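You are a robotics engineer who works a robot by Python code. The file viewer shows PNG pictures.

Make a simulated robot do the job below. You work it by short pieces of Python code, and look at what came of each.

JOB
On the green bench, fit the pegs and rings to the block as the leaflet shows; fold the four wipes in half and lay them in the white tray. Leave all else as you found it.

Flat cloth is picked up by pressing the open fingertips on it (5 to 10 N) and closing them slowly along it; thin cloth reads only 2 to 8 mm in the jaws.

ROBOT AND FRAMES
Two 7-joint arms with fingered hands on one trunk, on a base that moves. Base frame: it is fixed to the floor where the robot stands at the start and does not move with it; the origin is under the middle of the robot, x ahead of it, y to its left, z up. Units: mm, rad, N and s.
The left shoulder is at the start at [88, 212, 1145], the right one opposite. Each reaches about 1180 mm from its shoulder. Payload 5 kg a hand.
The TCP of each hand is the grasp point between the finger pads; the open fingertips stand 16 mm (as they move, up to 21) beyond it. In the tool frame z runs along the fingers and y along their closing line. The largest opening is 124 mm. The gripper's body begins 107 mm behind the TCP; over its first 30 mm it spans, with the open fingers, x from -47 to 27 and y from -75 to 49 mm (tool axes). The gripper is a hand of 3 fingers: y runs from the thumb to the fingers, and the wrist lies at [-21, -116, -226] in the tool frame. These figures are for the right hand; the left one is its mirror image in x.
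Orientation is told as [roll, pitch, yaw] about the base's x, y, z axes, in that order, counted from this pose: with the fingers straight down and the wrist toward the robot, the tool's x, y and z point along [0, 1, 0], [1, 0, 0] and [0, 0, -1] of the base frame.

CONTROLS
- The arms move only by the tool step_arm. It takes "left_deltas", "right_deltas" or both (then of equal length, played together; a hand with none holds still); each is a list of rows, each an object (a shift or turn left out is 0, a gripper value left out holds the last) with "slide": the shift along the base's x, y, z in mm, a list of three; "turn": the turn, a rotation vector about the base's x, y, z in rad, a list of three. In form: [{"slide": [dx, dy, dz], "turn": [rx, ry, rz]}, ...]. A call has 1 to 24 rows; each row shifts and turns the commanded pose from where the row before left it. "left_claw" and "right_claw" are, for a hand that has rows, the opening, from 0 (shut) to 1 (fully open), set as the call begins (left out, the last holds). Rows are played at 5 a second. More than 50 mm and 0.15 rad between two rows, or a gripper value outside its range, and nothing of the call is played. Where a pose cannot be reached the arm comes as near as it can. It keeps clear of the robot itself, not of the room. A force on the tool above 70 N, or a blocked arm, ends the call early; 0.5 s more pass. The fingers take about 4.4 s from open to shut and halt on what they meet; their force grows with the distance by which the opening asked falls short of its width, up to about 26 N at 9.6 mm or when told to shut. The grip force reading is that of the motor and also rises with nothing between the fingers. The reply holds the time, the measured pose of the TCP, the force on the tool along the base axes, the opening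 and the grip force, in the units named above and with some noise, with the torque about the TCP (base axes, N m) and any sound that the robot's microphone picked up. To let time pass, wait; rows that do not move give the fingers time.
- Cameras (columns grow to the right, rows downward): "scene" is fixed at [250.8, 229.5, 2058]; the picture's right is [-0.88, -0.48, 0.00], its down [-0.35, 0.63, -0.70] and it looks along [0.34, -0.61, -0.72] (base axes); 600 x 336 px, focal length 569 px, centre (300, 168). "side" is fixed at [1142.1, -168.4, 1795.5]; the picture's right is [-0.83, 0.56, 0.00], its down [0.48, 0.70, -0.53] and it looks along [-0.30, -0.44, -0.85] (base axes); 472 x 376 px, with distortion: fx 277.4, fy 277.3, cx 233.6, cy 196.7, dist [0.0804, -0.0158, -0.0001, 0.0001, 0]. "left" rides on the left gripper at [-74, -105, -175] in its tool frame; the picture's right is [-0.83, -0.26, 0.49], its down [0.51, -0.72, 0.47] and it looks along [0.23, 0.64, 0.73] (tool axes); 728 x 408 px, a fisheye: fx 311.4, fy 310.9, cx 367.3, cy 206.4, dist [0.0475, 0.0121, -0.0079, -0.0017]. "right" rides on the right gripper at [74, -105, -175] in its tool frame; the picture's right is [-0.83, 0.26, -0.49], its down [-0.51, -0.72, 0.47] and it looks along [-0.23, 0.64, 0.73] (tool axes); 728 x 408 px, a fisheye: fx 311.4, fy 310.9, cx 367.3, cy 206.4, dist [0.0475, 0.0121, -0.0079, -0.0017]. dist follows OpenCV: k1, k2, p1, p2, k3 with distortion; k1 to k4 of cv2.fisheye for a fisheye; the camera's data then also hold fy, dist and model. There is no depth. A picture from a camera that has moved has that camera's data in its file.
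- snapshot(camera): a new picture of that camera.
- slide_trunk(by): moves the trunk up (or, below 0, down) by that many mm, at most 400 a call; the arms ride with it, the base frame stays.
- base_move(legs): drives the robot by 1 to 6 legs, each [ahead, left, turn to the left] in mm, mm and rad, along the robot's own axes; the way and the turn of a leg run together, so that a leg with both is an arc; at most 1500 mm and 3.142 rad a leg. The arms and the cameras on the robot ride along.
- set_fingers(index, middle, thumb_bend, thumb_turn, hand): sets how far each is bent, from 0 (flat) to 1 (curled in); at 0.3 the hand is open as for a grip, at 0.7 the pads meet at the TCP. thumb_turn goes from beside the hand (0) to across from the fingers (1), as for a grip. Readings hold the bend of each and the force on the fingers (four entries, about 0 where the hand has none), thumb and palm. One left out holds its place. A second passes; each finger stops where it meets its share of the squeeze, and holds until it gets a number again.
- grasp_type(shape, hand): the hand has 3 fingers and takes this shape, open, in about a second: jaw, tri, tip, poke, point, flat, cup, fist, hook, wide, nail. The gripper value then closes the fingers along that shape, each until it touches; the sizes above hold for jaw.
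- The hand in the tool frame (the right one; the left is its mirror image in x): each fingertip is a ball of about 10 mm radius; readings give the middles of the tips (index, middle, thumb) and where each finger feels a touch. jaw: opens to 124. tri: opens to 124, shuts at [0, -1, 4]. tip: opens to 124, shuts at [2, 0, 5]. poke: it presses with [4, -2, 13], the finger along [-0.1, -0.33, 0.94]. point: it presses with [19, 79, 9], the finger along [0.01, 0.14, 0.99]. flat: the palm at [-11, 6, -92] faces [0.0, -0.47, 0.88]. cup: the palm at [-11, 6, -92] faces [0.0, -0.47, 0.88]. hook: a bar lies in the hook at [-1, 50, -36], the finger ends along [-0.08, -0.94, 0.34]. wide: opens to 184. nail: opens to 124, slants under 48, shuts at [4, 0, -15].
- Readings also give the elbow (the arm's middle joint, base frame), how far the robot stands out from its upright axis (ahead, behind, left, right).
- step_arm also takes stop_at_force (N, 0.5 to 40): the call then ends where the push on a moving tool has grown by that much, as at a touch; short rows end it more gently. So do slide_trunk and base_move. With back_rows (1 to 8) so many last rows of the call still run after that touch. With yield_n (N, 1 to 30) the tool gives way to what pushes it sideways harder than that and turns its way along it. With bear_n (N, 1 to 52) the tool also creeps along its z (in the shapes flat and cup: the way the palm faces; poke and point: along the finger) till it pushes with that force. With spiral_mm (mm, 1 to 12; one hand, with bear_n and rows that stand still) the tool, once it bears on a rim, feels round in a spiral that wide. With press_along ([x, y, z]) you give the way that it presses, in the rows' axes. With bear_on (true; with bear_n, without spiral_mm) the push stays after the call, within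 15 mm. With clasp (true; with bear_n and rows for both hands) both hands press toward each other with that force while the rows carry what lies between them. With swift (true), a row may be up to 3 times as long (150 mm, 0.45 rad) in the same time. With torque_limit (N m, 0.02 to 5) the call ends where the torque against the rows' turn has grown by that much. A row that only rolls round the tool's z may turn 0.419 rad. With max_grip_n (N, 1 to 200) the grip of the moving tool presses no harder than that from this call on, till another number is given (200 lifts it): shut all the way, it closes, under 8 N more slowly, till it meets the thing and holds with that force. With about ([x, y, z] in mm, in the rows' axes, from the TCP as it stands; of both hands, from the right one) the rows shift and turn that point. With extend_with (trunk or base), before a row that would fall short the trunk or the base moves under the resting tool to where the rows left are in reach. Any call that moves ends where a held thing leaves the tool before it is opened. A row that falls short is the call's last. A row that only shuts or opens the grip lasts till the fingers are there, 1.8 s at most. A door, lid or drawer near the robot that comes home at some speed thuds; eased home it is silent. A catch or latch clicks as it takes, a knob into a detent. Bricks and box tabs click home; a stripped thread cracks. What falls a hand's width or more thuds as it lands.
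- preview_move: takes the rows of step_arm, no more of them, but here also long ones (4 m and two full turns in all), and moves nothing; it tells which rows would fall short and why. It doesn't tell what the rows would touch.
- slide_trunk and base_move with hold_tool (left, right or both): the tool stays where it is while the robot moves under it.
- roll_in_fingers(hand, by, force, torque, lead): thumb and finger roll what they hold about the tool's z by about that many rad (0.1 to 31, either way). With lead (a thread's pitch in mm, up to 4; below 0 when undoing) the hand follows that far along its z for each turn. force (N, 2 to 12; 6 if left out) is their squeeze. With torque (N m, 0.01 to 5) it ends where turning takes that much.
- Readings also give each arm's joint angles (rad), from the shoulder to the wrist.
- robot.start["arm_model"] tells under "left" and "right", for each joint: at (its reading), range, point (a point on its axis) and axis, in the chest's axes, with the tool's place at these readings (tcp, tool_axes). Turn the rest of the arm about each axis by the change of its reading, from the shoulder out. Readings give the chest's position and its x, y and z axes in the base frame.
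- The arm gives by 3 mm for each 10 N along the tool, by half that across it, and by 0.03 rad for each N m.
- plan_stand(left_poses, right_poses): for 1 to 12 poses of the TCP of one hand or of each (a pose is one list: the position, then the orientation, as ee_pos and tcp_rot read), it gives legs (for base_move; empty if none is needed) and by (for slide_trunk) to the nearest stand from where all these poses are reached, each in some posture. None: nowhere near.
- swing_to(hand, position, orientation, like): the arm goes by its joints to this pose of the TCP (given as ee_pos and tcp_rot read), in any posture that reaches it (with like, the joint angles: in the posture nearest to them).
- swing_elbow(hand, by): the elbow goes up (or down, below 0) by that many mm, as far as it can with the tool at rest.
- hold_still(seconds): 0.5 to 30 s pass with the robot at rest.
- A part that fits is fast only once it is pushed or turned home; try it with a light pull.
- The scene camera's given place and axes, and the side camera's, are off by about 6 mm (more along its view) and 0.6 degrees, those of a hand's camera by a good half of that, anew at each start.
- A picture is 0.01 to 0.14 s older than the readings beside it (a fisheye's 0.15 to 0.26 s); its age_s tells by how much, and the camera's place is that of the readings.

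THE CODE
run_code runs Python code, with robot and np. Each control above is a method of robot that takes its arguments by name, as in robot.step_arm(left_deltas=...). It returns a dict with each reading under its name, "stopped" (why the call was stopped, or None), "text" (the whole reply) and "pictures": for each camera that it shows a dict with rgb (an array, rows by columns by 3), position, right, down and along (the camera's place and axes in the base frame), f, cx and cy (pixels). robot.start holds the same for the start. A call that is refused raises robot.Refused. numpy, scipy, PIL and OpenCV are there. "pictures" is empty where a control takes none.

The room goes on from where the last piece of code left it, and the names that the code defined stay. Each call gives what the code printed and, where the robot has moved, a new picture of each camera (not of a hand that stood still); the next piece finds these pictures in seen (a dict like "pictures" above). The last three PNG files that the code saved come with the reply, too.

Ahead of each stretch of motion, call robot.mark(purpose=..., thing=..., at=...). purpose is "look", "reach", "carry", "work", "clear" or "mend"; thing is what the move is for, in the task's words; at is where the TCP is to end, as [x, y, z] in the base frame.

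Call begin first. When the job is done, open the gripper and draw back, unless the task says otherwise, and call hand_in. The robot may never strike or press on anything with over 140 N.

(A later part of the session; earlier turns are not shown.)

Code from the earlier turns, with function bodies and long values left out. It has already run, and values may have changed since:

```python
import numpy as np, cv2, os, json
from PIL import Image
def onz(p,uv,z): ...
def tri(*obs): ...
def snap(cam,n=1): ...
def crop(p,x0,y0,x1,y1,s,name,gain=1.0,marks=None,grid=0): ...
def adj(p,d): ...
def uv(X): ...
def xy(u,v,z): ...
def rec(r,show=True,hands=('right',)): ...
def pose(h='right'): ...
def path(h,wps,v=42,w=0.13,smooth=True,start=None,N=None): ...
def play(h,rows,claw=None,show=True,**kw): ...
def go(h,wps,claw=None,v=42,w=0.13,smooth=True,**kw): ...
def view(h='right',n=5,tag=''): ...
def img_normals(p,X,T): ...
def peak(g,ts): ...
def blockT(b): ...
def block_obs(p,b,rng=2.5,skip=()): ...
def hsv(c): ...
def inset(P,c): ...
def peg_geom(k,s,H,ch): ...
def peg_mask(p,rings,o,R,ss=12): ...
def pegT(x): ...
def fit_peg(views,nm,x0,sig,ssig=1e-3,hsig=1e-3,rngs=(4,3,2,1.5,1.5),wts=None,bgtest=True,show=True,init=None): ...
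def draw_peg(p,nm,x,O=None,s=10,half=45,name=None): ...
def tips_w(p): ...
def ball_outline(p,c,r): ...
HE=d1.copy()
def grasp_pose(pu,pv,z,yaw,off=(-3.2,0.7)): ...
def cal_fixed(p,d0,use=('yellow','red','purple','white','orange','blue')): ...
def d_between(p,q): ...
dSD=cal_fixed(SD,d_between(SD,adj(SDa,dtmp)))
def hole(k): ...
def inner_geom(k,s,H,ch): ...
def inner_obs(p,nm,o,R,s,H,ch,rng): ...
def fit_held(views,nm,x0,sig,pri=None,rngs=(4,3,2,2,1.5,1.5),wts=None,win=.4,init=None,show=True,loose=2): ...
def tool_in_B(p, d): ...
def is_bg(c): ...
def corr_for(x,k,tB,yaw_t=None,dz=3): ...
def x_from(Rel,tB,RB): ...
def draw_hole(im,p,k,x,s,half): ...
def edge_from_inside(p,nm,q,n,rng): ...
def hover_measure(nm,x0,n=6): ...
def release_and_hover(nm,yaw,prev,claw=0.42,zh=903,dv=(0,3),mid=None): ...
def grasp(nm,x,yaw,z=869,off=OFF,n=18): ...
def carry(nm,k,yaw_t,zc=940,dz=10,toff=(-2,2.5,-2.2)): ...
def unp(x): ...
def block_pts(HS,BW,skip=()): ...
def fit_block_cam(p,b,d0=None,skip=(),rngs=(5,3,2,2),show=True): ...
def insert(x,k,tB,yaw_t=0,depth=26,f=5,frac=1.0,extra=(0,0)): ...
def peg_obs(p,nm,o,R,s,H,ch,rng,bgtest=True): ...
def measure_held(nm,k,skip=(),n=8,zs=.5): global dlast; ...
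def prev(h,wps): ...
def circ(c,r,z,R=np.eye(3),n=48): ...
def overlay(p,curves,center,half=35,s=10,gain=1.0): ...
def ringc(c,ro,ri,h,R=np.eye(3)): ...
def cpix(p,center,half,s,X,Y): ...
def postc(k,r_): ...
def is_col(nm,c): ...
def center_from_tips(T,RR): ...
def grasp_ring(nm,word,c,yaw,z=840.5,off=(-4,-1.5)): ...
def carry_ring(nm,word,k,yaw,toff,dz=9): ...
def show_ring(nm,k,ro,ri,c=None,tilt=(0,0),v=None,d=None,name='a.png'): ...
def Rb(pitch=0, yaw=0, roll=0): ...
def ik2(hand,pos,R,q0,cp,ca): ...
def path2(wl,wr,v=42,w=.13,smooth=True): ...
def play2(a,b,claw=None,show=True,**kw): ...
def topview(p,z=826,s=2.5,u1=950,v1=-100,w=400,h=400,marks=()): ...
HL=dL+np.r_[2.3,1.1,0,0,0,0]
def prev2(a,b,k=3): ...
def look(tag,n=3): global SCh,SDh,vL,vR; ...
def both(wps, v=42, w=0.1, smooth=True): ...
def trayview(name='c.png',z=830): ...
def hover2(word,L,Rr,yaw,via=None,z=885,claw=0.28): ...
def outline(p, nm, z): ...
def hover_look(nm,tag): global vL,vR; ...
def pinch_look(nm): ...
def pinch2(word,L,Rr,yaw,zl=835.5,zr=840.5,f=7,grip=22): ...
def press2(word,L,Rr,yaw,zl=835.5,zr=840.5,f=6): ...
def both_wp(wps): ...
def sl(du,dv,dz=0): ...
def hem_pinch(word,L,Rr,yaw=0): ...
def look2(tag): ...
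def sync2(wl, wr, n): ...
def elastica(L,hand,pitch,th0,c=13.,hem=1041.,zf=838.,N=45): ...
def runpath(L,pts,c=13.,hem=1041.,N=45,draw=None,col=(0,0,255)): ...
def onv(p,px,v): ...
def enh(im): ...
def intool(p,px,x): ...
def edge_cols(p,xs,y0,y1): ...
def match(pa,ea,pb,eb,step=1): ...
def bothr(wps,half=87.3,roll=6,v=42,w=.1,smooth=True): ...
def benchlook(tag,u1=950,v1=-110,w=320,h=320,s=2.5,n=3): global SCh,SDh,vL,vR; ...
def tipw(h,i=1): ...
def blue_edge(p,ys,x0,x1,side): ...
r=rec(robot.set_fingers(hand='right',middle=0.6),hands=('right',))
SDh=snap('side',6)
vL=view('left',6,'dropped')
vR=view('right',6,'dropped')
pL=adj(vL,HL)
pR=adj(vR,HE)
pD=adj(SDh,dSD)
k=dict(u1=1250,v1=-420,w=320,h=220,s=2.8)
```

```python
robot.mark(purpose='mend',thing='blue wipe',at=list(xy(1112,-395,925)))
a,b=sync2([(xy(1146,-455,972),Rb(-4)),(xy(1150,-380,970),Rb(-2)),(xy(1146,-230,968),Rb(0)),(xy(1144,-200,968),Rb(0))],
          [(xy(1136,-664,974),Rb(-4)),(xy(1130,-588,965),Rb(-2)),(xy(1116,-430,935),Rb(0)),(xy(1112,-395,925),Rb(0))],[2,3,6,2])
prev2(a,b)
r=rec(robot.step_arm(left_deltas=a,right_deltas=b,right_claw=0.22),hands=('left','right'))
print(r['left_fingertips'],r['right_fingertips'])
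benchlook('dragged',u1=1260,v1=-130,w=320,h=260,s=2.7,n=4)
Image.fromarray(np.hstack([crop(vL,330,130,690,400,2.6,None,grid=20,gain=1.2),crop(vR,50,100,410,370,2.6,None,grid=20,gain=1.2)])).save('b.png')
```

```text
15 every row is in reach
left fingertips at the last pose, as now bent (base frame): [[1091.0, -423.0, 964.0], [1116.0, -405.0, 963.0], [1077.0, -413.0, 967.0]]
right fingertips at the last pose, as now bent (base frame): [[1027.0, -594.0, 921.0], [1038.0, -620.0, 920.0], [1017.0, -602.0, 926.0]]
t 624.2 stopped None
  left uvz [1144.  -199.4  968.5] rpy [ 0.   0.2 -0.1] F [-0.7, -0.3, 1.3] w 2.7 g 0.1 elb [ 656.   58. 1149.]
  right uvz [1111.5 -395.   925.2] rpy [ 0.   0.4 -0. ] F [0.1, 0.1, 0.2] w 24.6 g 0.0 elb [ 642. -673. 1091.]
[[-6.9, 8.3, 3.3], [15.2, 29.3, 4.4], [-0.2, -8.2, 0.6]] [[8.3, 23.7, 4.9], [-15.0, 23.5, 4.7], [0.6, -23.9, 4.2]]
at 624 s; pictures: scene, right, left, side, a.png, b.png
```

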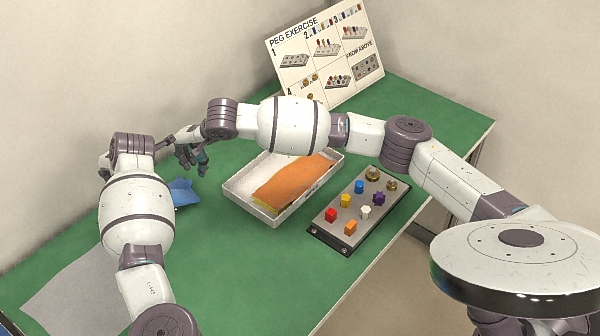

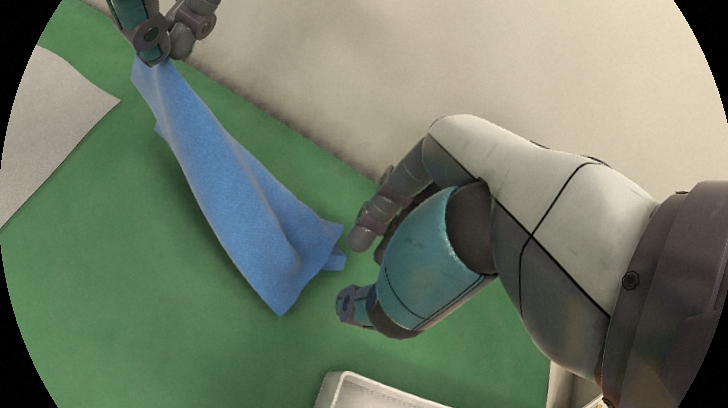

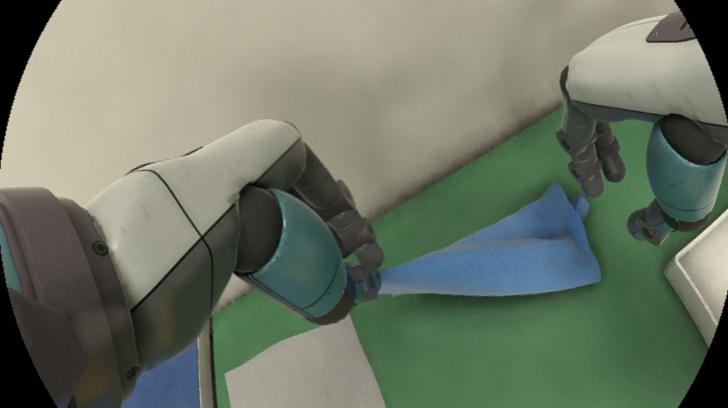

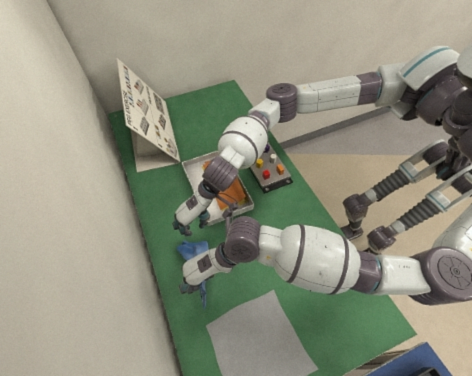

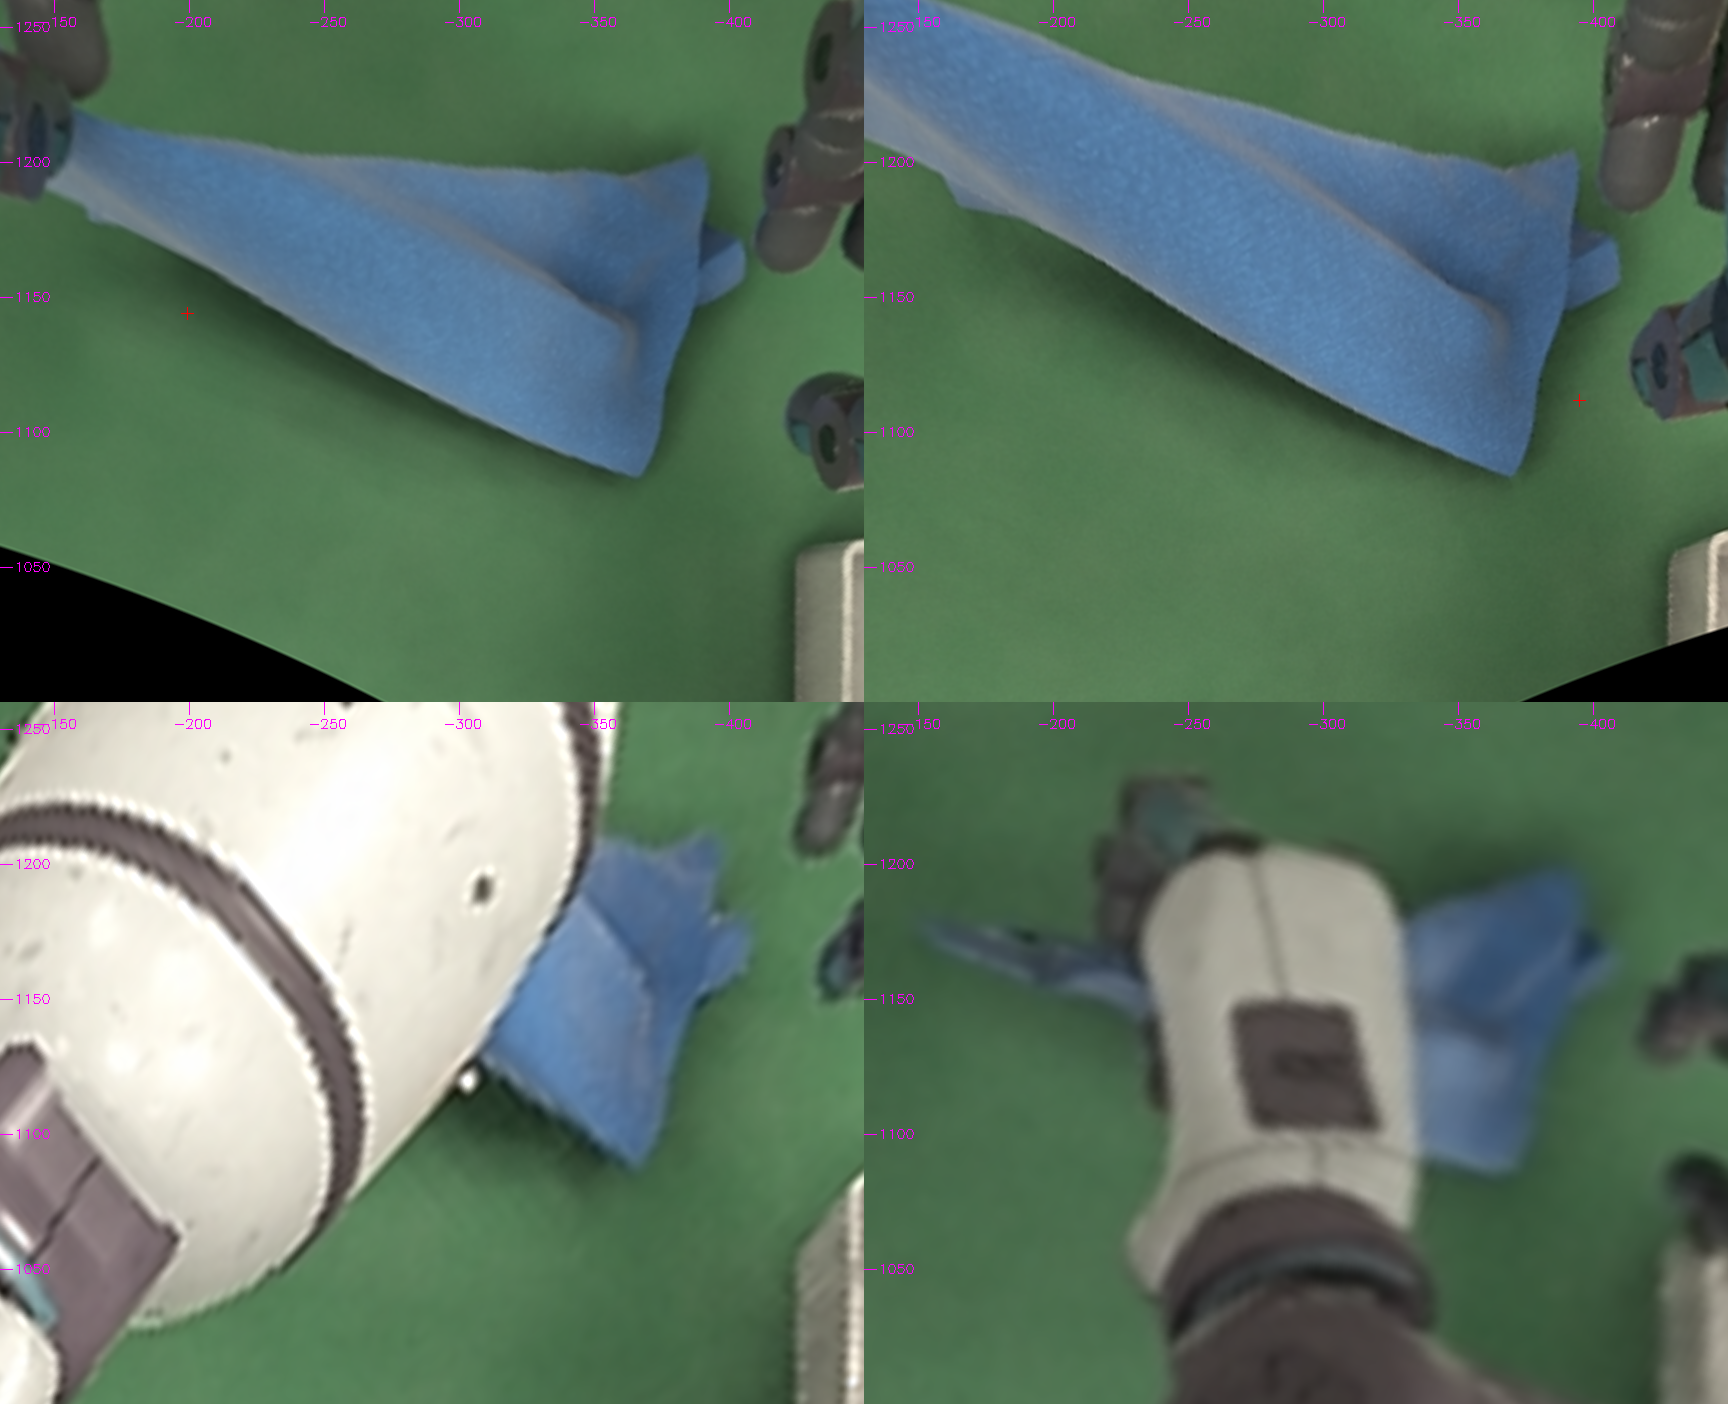

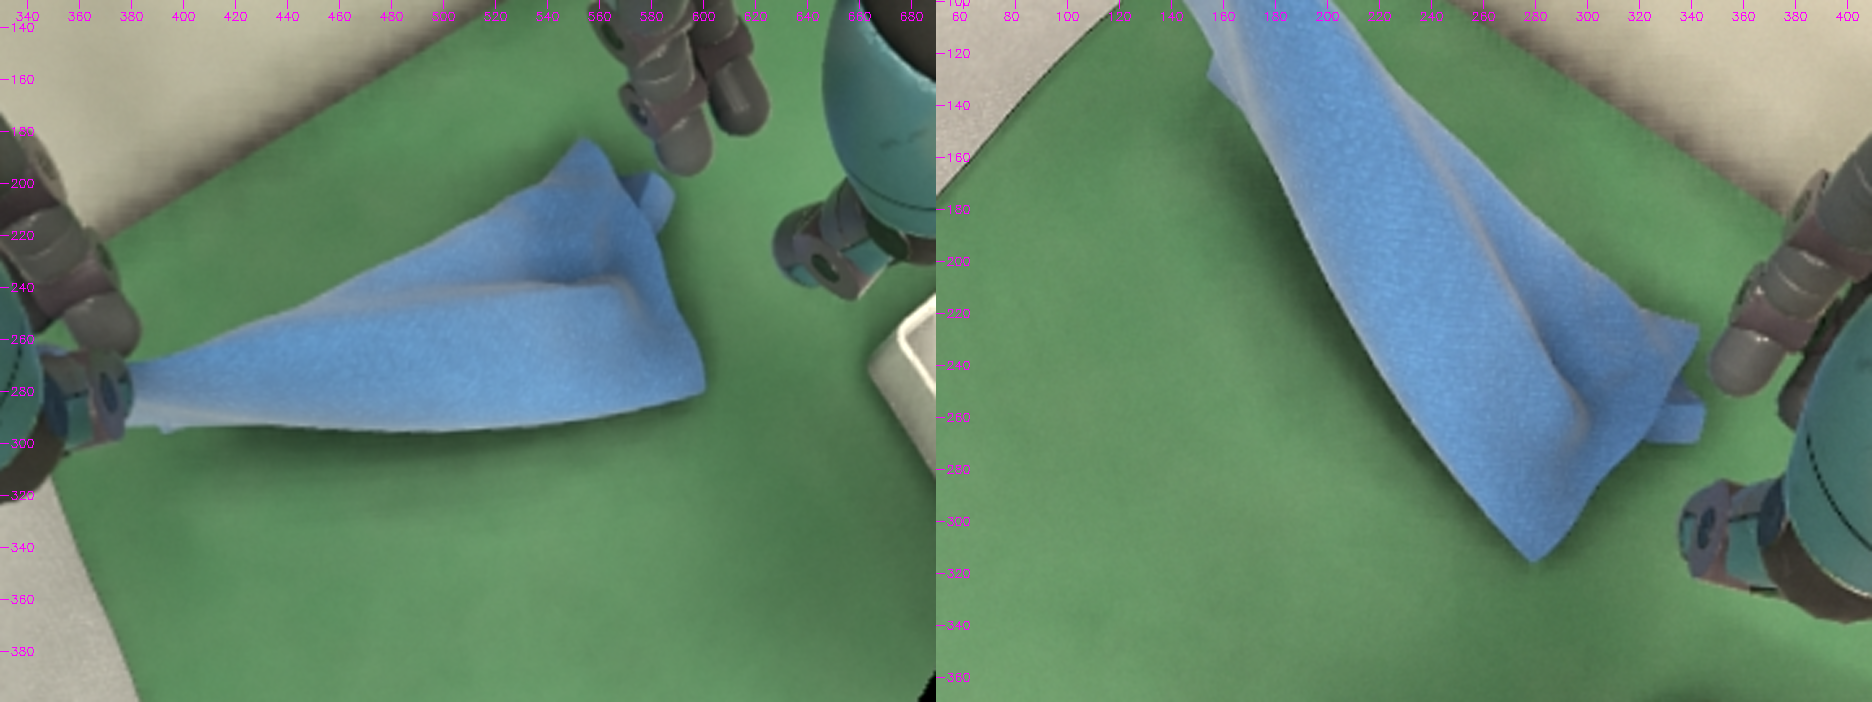

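```python
robot.mark(purpose='mend',thing='blue wipe',at=list(xy(1095,-350,845)))
rows=path('right',[(xy(1098,-365,890),Rb(0,-8),16),(xy(1094,-351,864),Rb(0,-12),12),(xy(1094,-350,845),Rb(0,-12),7)])
print(robot.preview_move(right_deltas=rows)['text'][:300])
r=play('right',rows)
r=play('right',[{}]*6,claw=0.0,max_grip_n=22)
print(r['right_fingertips'])
benchlook('right repinch',u1=1260,v1=-130,w=320,h=260,s=2.7,n=3)
Image.fromarray(np.hstack([crop(vL,450,150,690,330,4,None,grid=20,gain=1.2),crop(vR,190,170,430,350,4,None,grid=20,gain=1.2)])).save('b.png')
```

```text
every row is in reach
right fingertips at the last pose, as now bent (base frame): [[1031.0, -554.0, 840.0], [1022.0, -576.0, 840.0], [985.0, -543.0, 841.0]]
t 626.8 stopped None
  right uvz [1093.7 -350.   845.2] rpy [  0.    0.1 -11.7] F [0.1, 0.2, 0.3] w 24.6 g 0.1 elb [ 646. -641. 1051.]
t 629.0 stopped None
  right uvz [1093.7 -349.8  845.5] rpy [  0.    0.1 -11.7] F [0.0, 0.6, 1.4] w 0.0 g 21.8 elb [ 646. -642. 1052.]
[[12.0, 0.1, 3.8], [-14.2, 0.4, 2.5], [-1.5, -5.2, 2.9]]
at 629 s; pictures: scene, right, side, a.png, b.png
```

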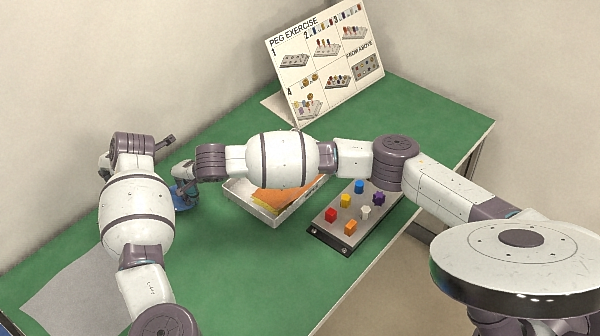

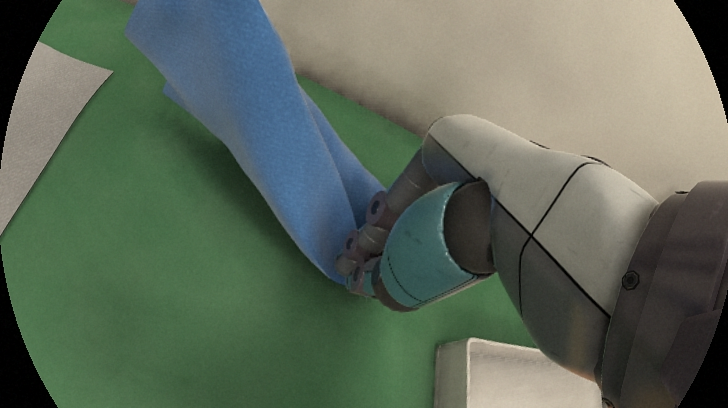

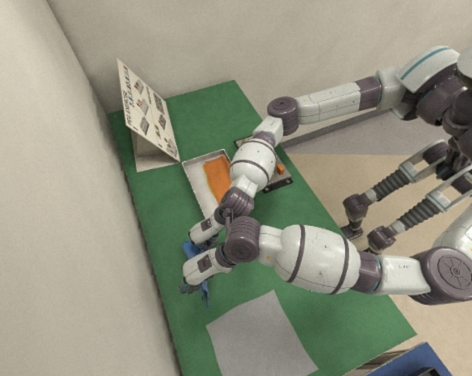

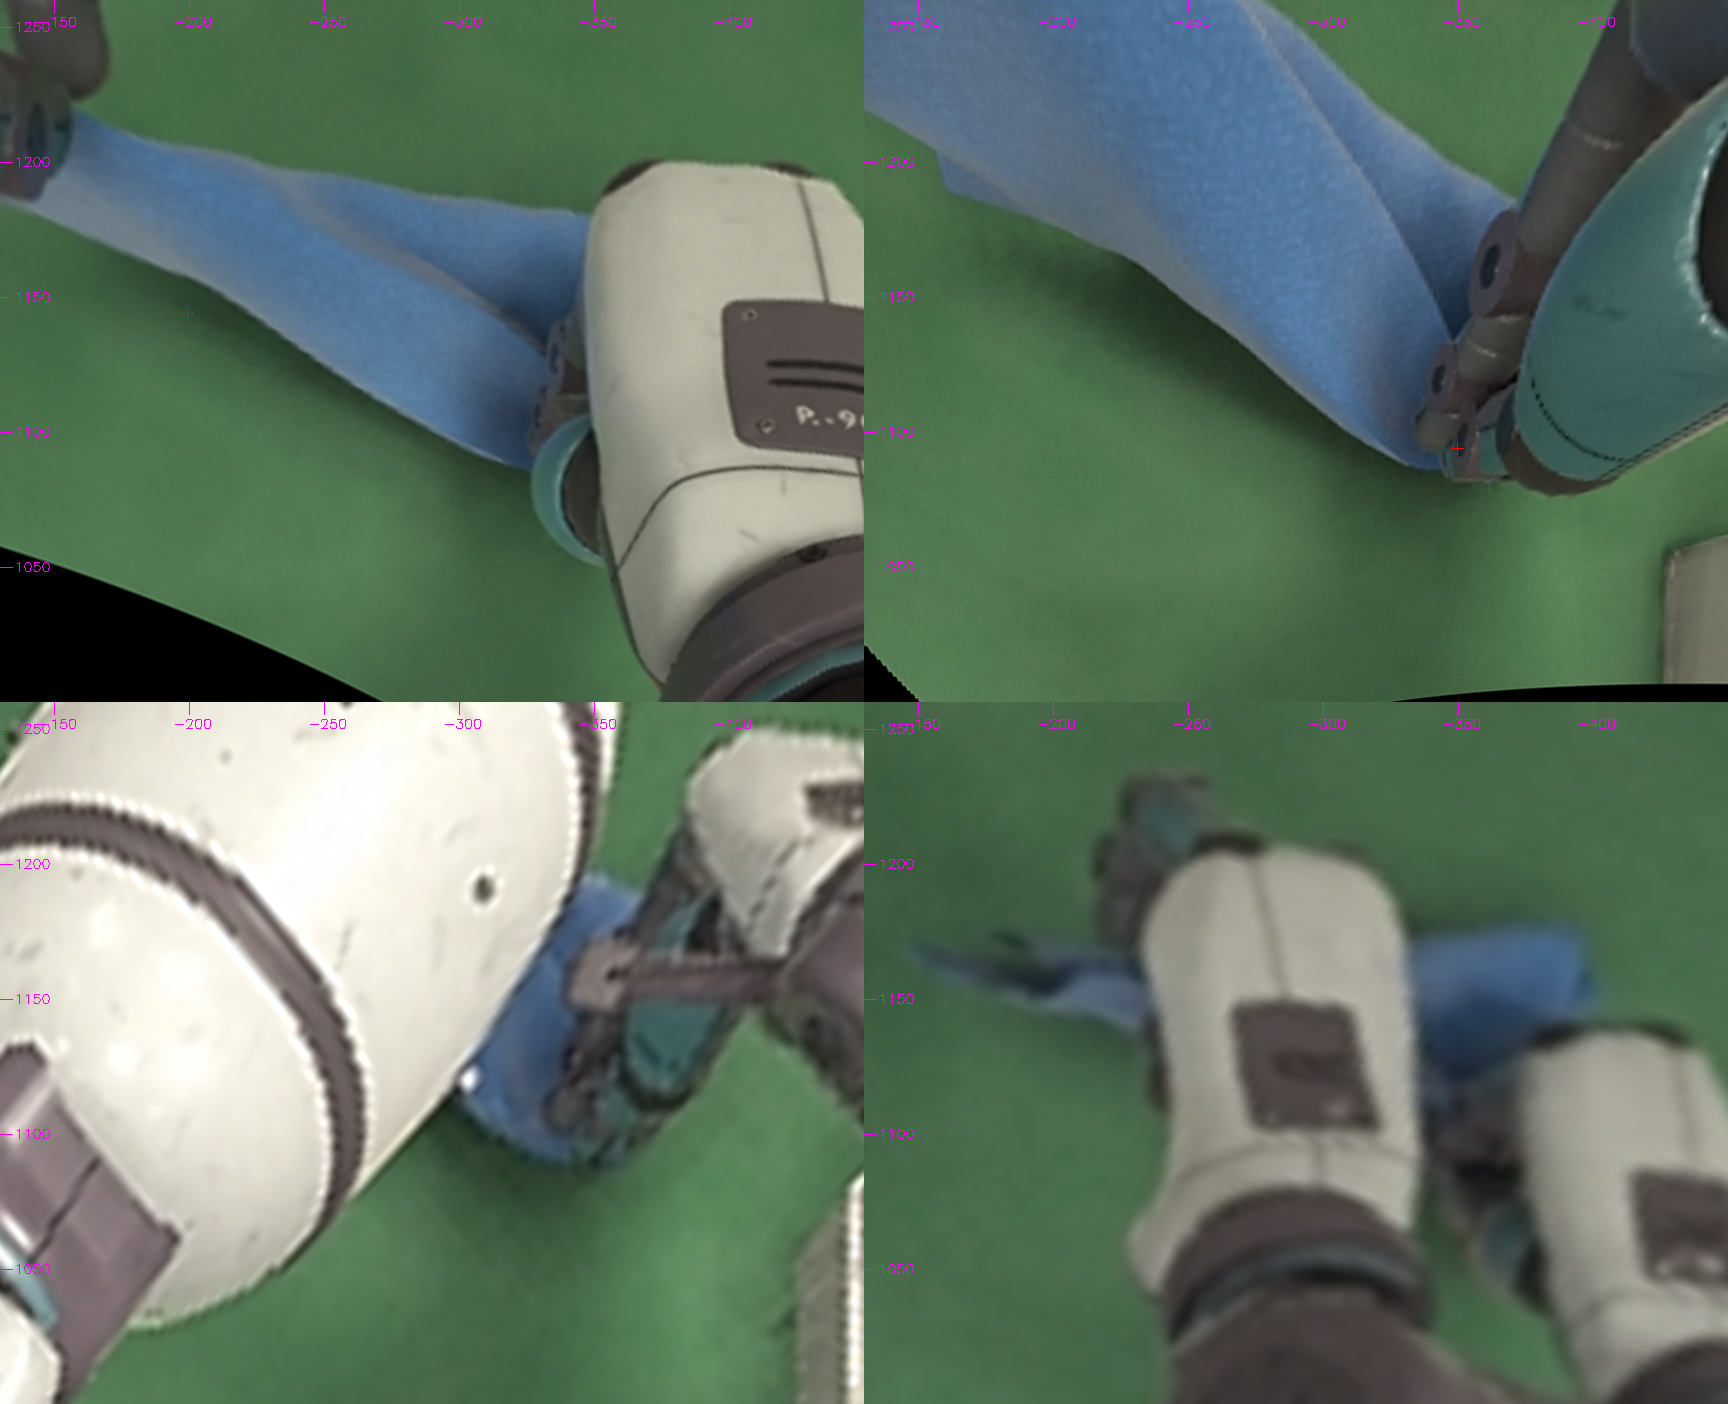

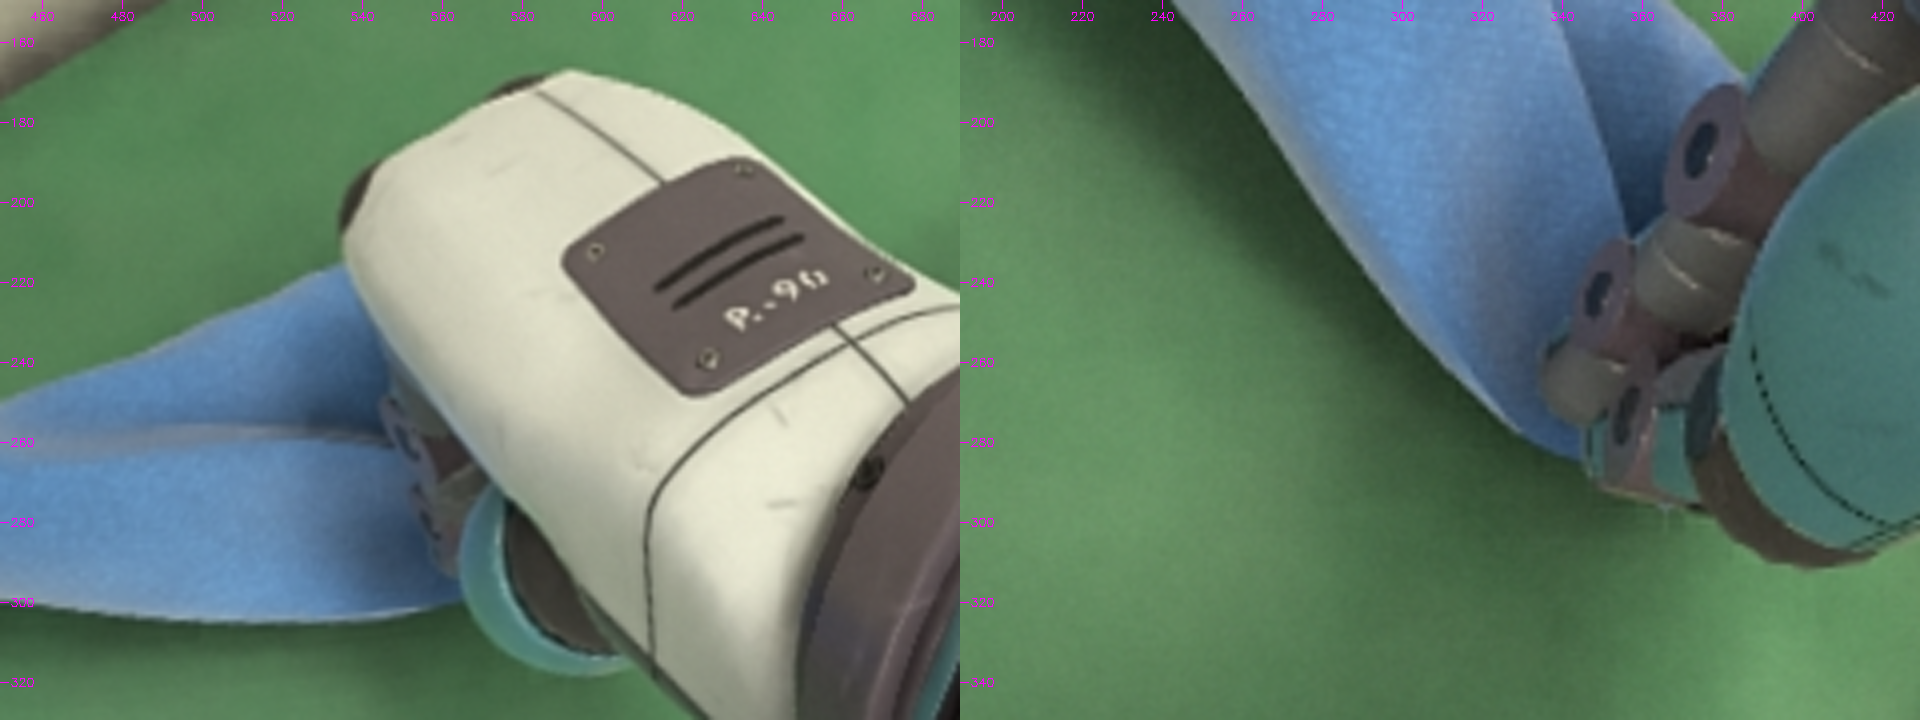

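```python
robot.mark(purpose='mend',thing='blue wipe',at=list(xy(1096,-354,872)))
r=go('right',[(xy(1094,-350,852),Rb(0,-12),5),(xy(1096,-354,872),Rb(0,-12),9)],smooth=False)
print(r['right_fingertips'])
benchlook('right test',u1=1260,v1=-130,w=320,h=260,s=2.7,n=3)
Image.fromarray(np.hstack([crop(vL,450,150,690,330,4,None,grid=20,gain=1.2),crop(vR,190,170,430,350,4,None,grid=20,gain=1.2)])).save('b.png')
```

```text
t 630.6 stopped None
  right uvz [1095.7 -353.8  870.7] rpy [ -0.1  -0.1 -12.1] F [-0.3, 0.3, 0.1] w 0.0 g 21.7 elb [ 648. -643. 1062.]
[[11.3, 1.0, 3.8], [-14.2, 0.4, 2.5], [-2.7, -6.4, 2.3]]
at 632 s; pictures: scene, right, side, a.png, b.png
```

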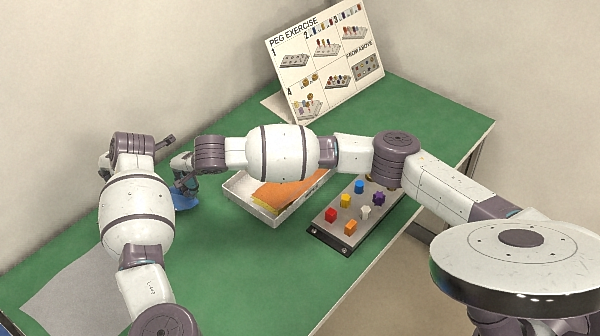

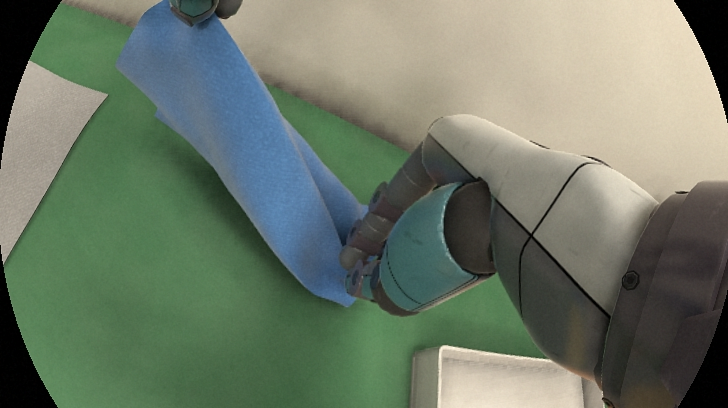

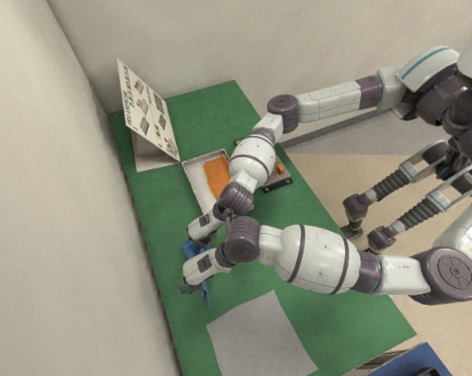

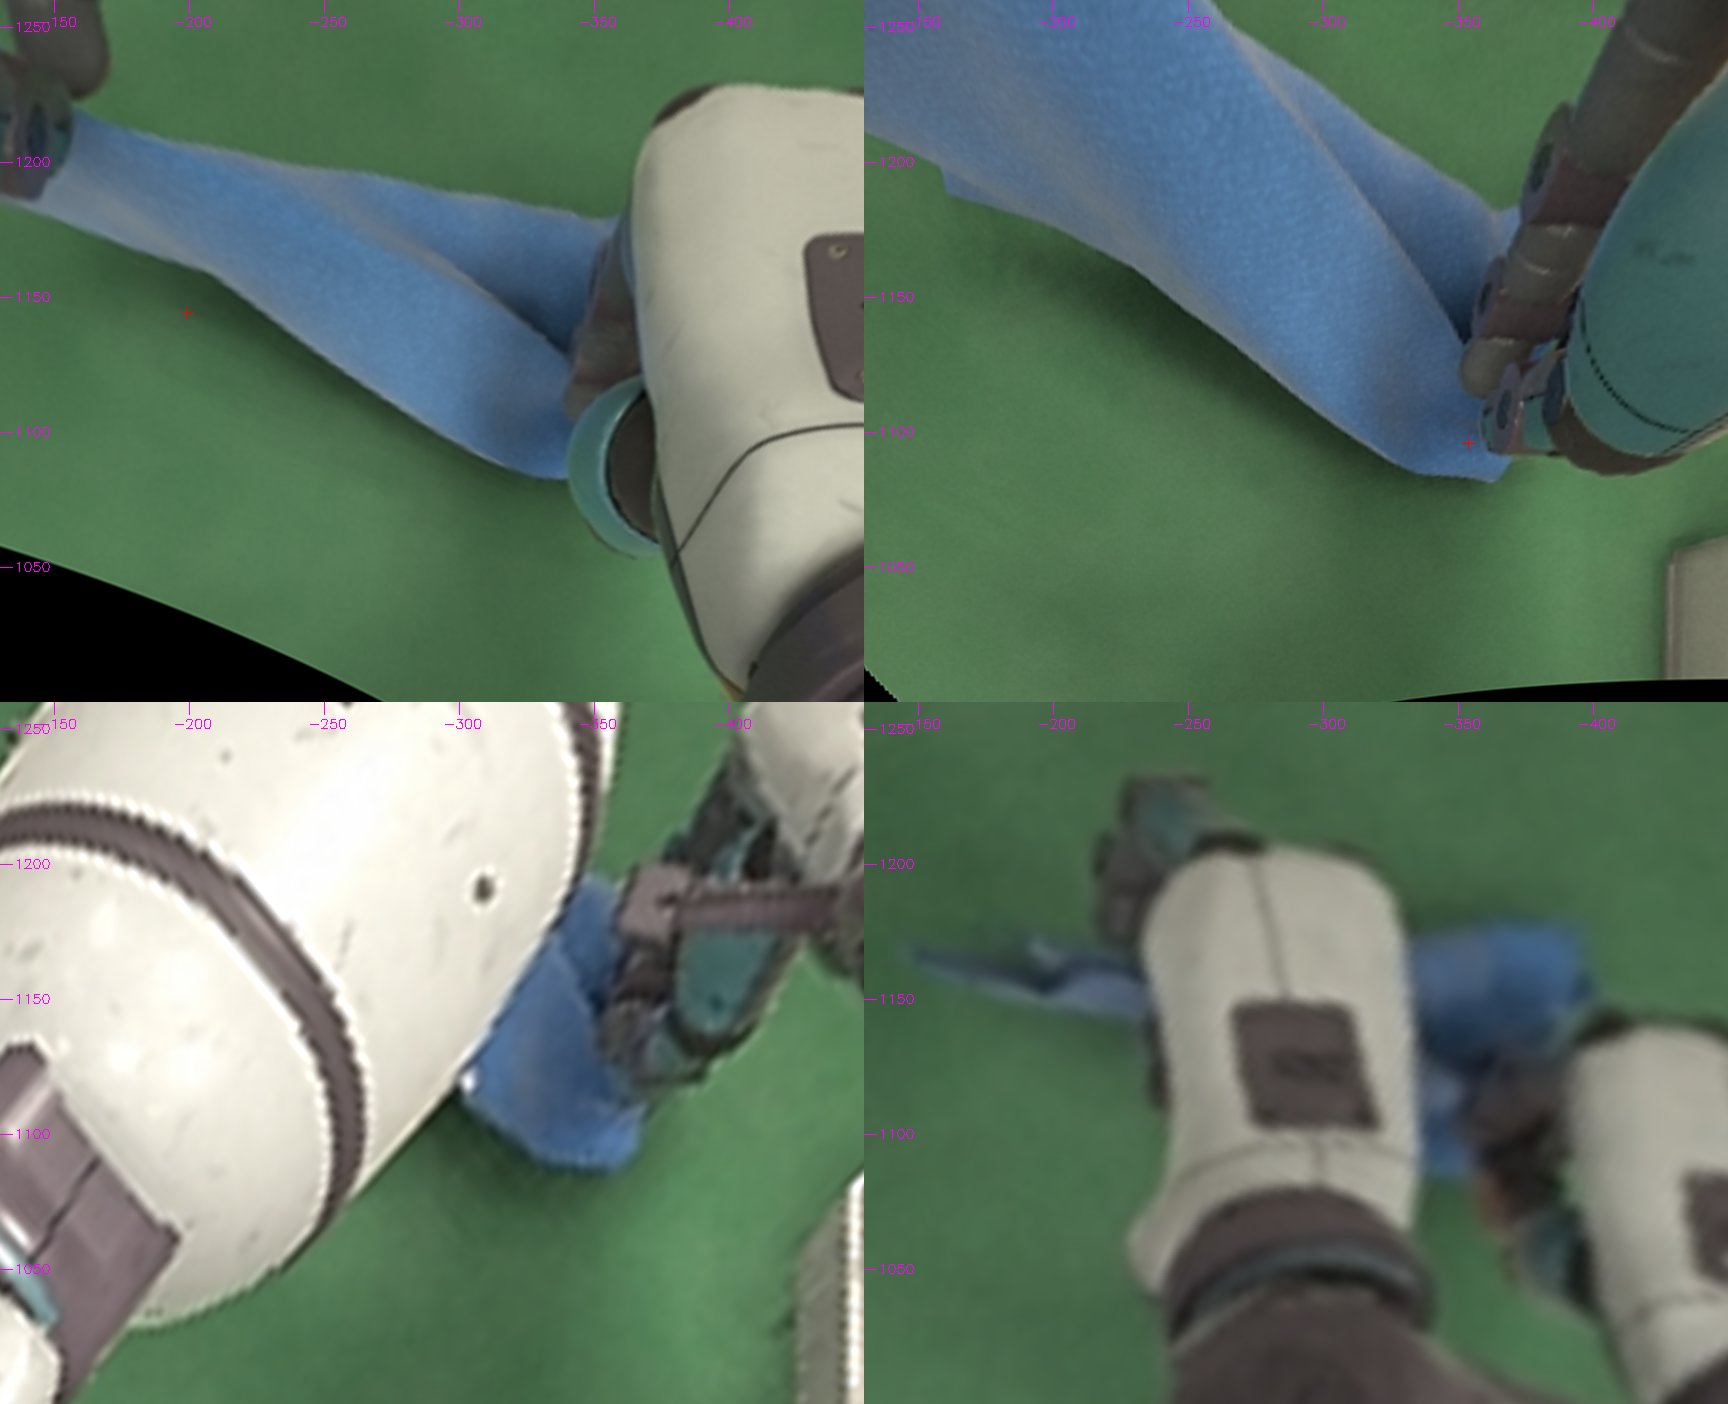

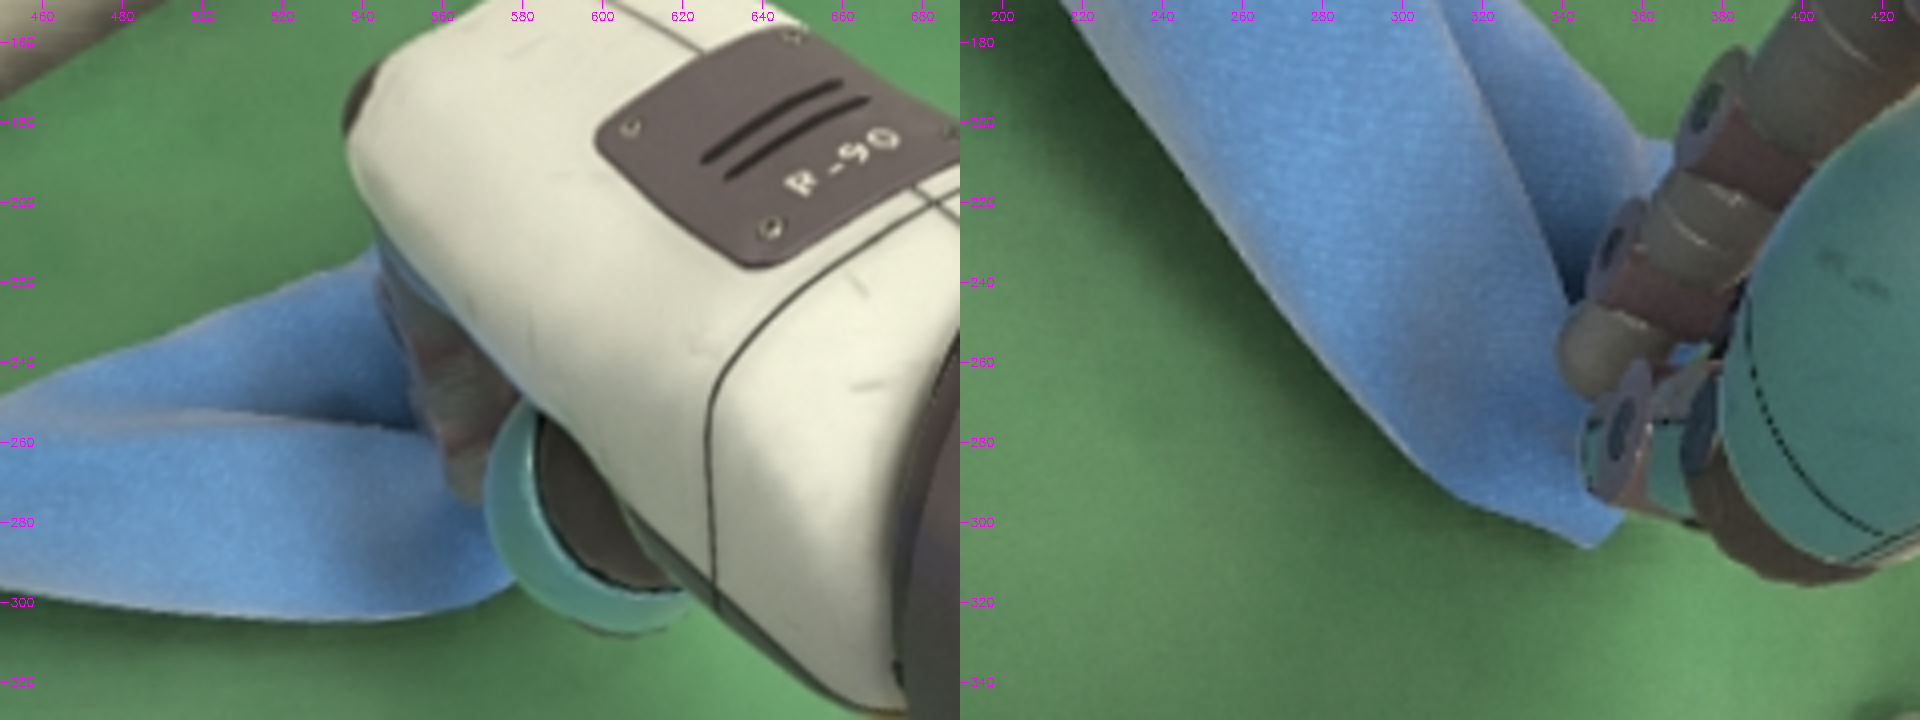

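```python
robot.mark(purpose='mend',thing='blue wipe',at=list(xy(700,-368,843)))
r=go('right',[(xy(1096,-349,855),Rb(0,-12),9),(xy(1095,-348,846),Rb(0,-12),5)],smooth=False,show=False)
r=play('right',[{}]*4,bear_n=4,press_along=[0,0,-1])
pr=uv(pose('right')[0]); zr=pr[2]
# the right keeps its height; it is pressed by about 4 N through the arm's give
wl=[(xy(1105,-200,955),Rb(0)),(xy(1040,-186,918),Rb(0)),(xy(960,-172,872),Rb(0)),(xy(900,-168,850),Rb(0))]
wr=[(xy(1072,-360,zr),Rb(0,-10)),(xy(1020,-366,zr),Rb(0,-6)),(xy(952,-368,zr),Rb(0,-2)),(xy(900,-368,zr),Rb(0,0))]
a,b=sync2(wl,wr,[3,4,5,4]); prev2(a,b)
print(len(a))
```

```text
t 634.1 stopped None
  right uvz [1095.9 -348.4  844. ] rpy [ -0.2  -0.2 -12. ] F [1.5, 0.2, 2.4] w 0.0 g 21.7 elb [ 647. -638. 1051.]
18 every row is in reach
left fingertips at the last pose, as now bent (base frame): [[858.0, -345.0, 846.0], [883.0, -328.0, 845.0], [844.0, -336.0, 849.0]]
right fingertips at the last pose, as now bent (base frame): [[815.0, -523.0, 838.0], [814.0, -548.0, 837.0], [808.0, -535.0, 839.0]]
18
at 634 s; pictures: scene, right, side
```

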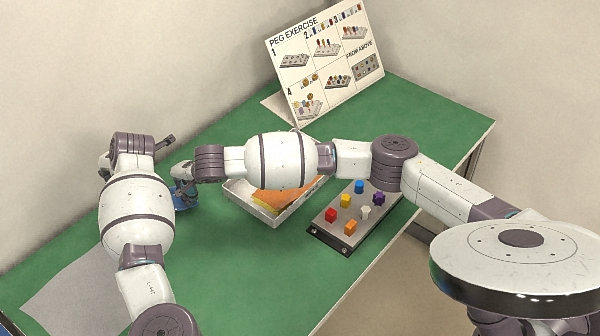

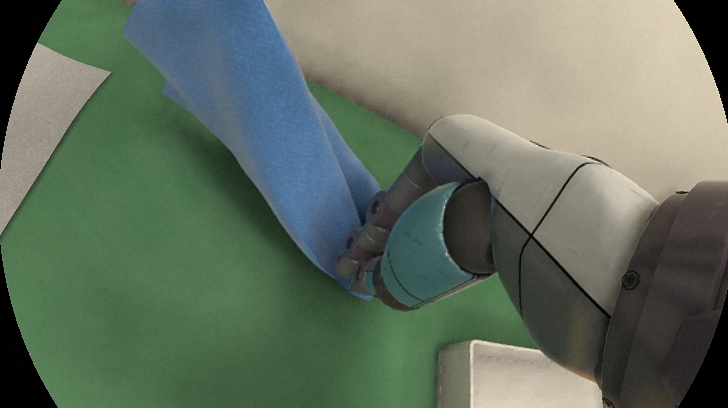

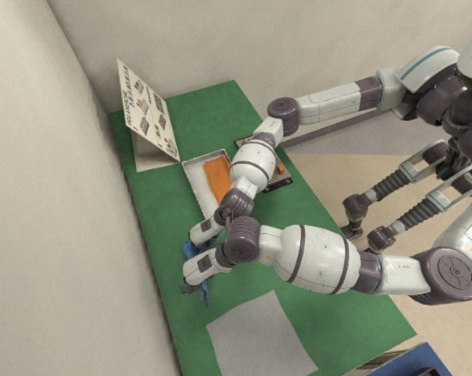

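```python
wr=[(xy(1072,-360,zr-1.4),Rb(0,-10)),(xy(1020,-366,zr-1.8),Rb(0,-6)),(xy(952,-368,zr-2.1),Rb(0,-2)),(xy(900,-368,zr-2.3),Rb(0,0))]
a,b=sync2(wl,wr,[3,4,5,4])
b[0]['slide'][2]-=0.7; b[3]['slide'][2]+=0.7
r=play2(a,b)
benchlook('drag back',u1=1100,v1=-110,w=320,h=260,s=2.7,n=3)
```

```text
t 638.0 stopped None
  left uvz [ 899.8 -167.9  850.4] rpy [ 0.  -0.1 -0. ] F [0.1, -0.3, 1.7] w 3.0 g 0.0 elb [ 556.  233. 1090.]
  right uvz [ 899.9 -367.9  840.2] rpy [ 0.  0. -0.] F [2.0, 0.3, 2.5] w 0.0 g 21.9 elb [ 573. -777. 1030.]
at 638 s; pictures: scene, right, left, side, a.png
```

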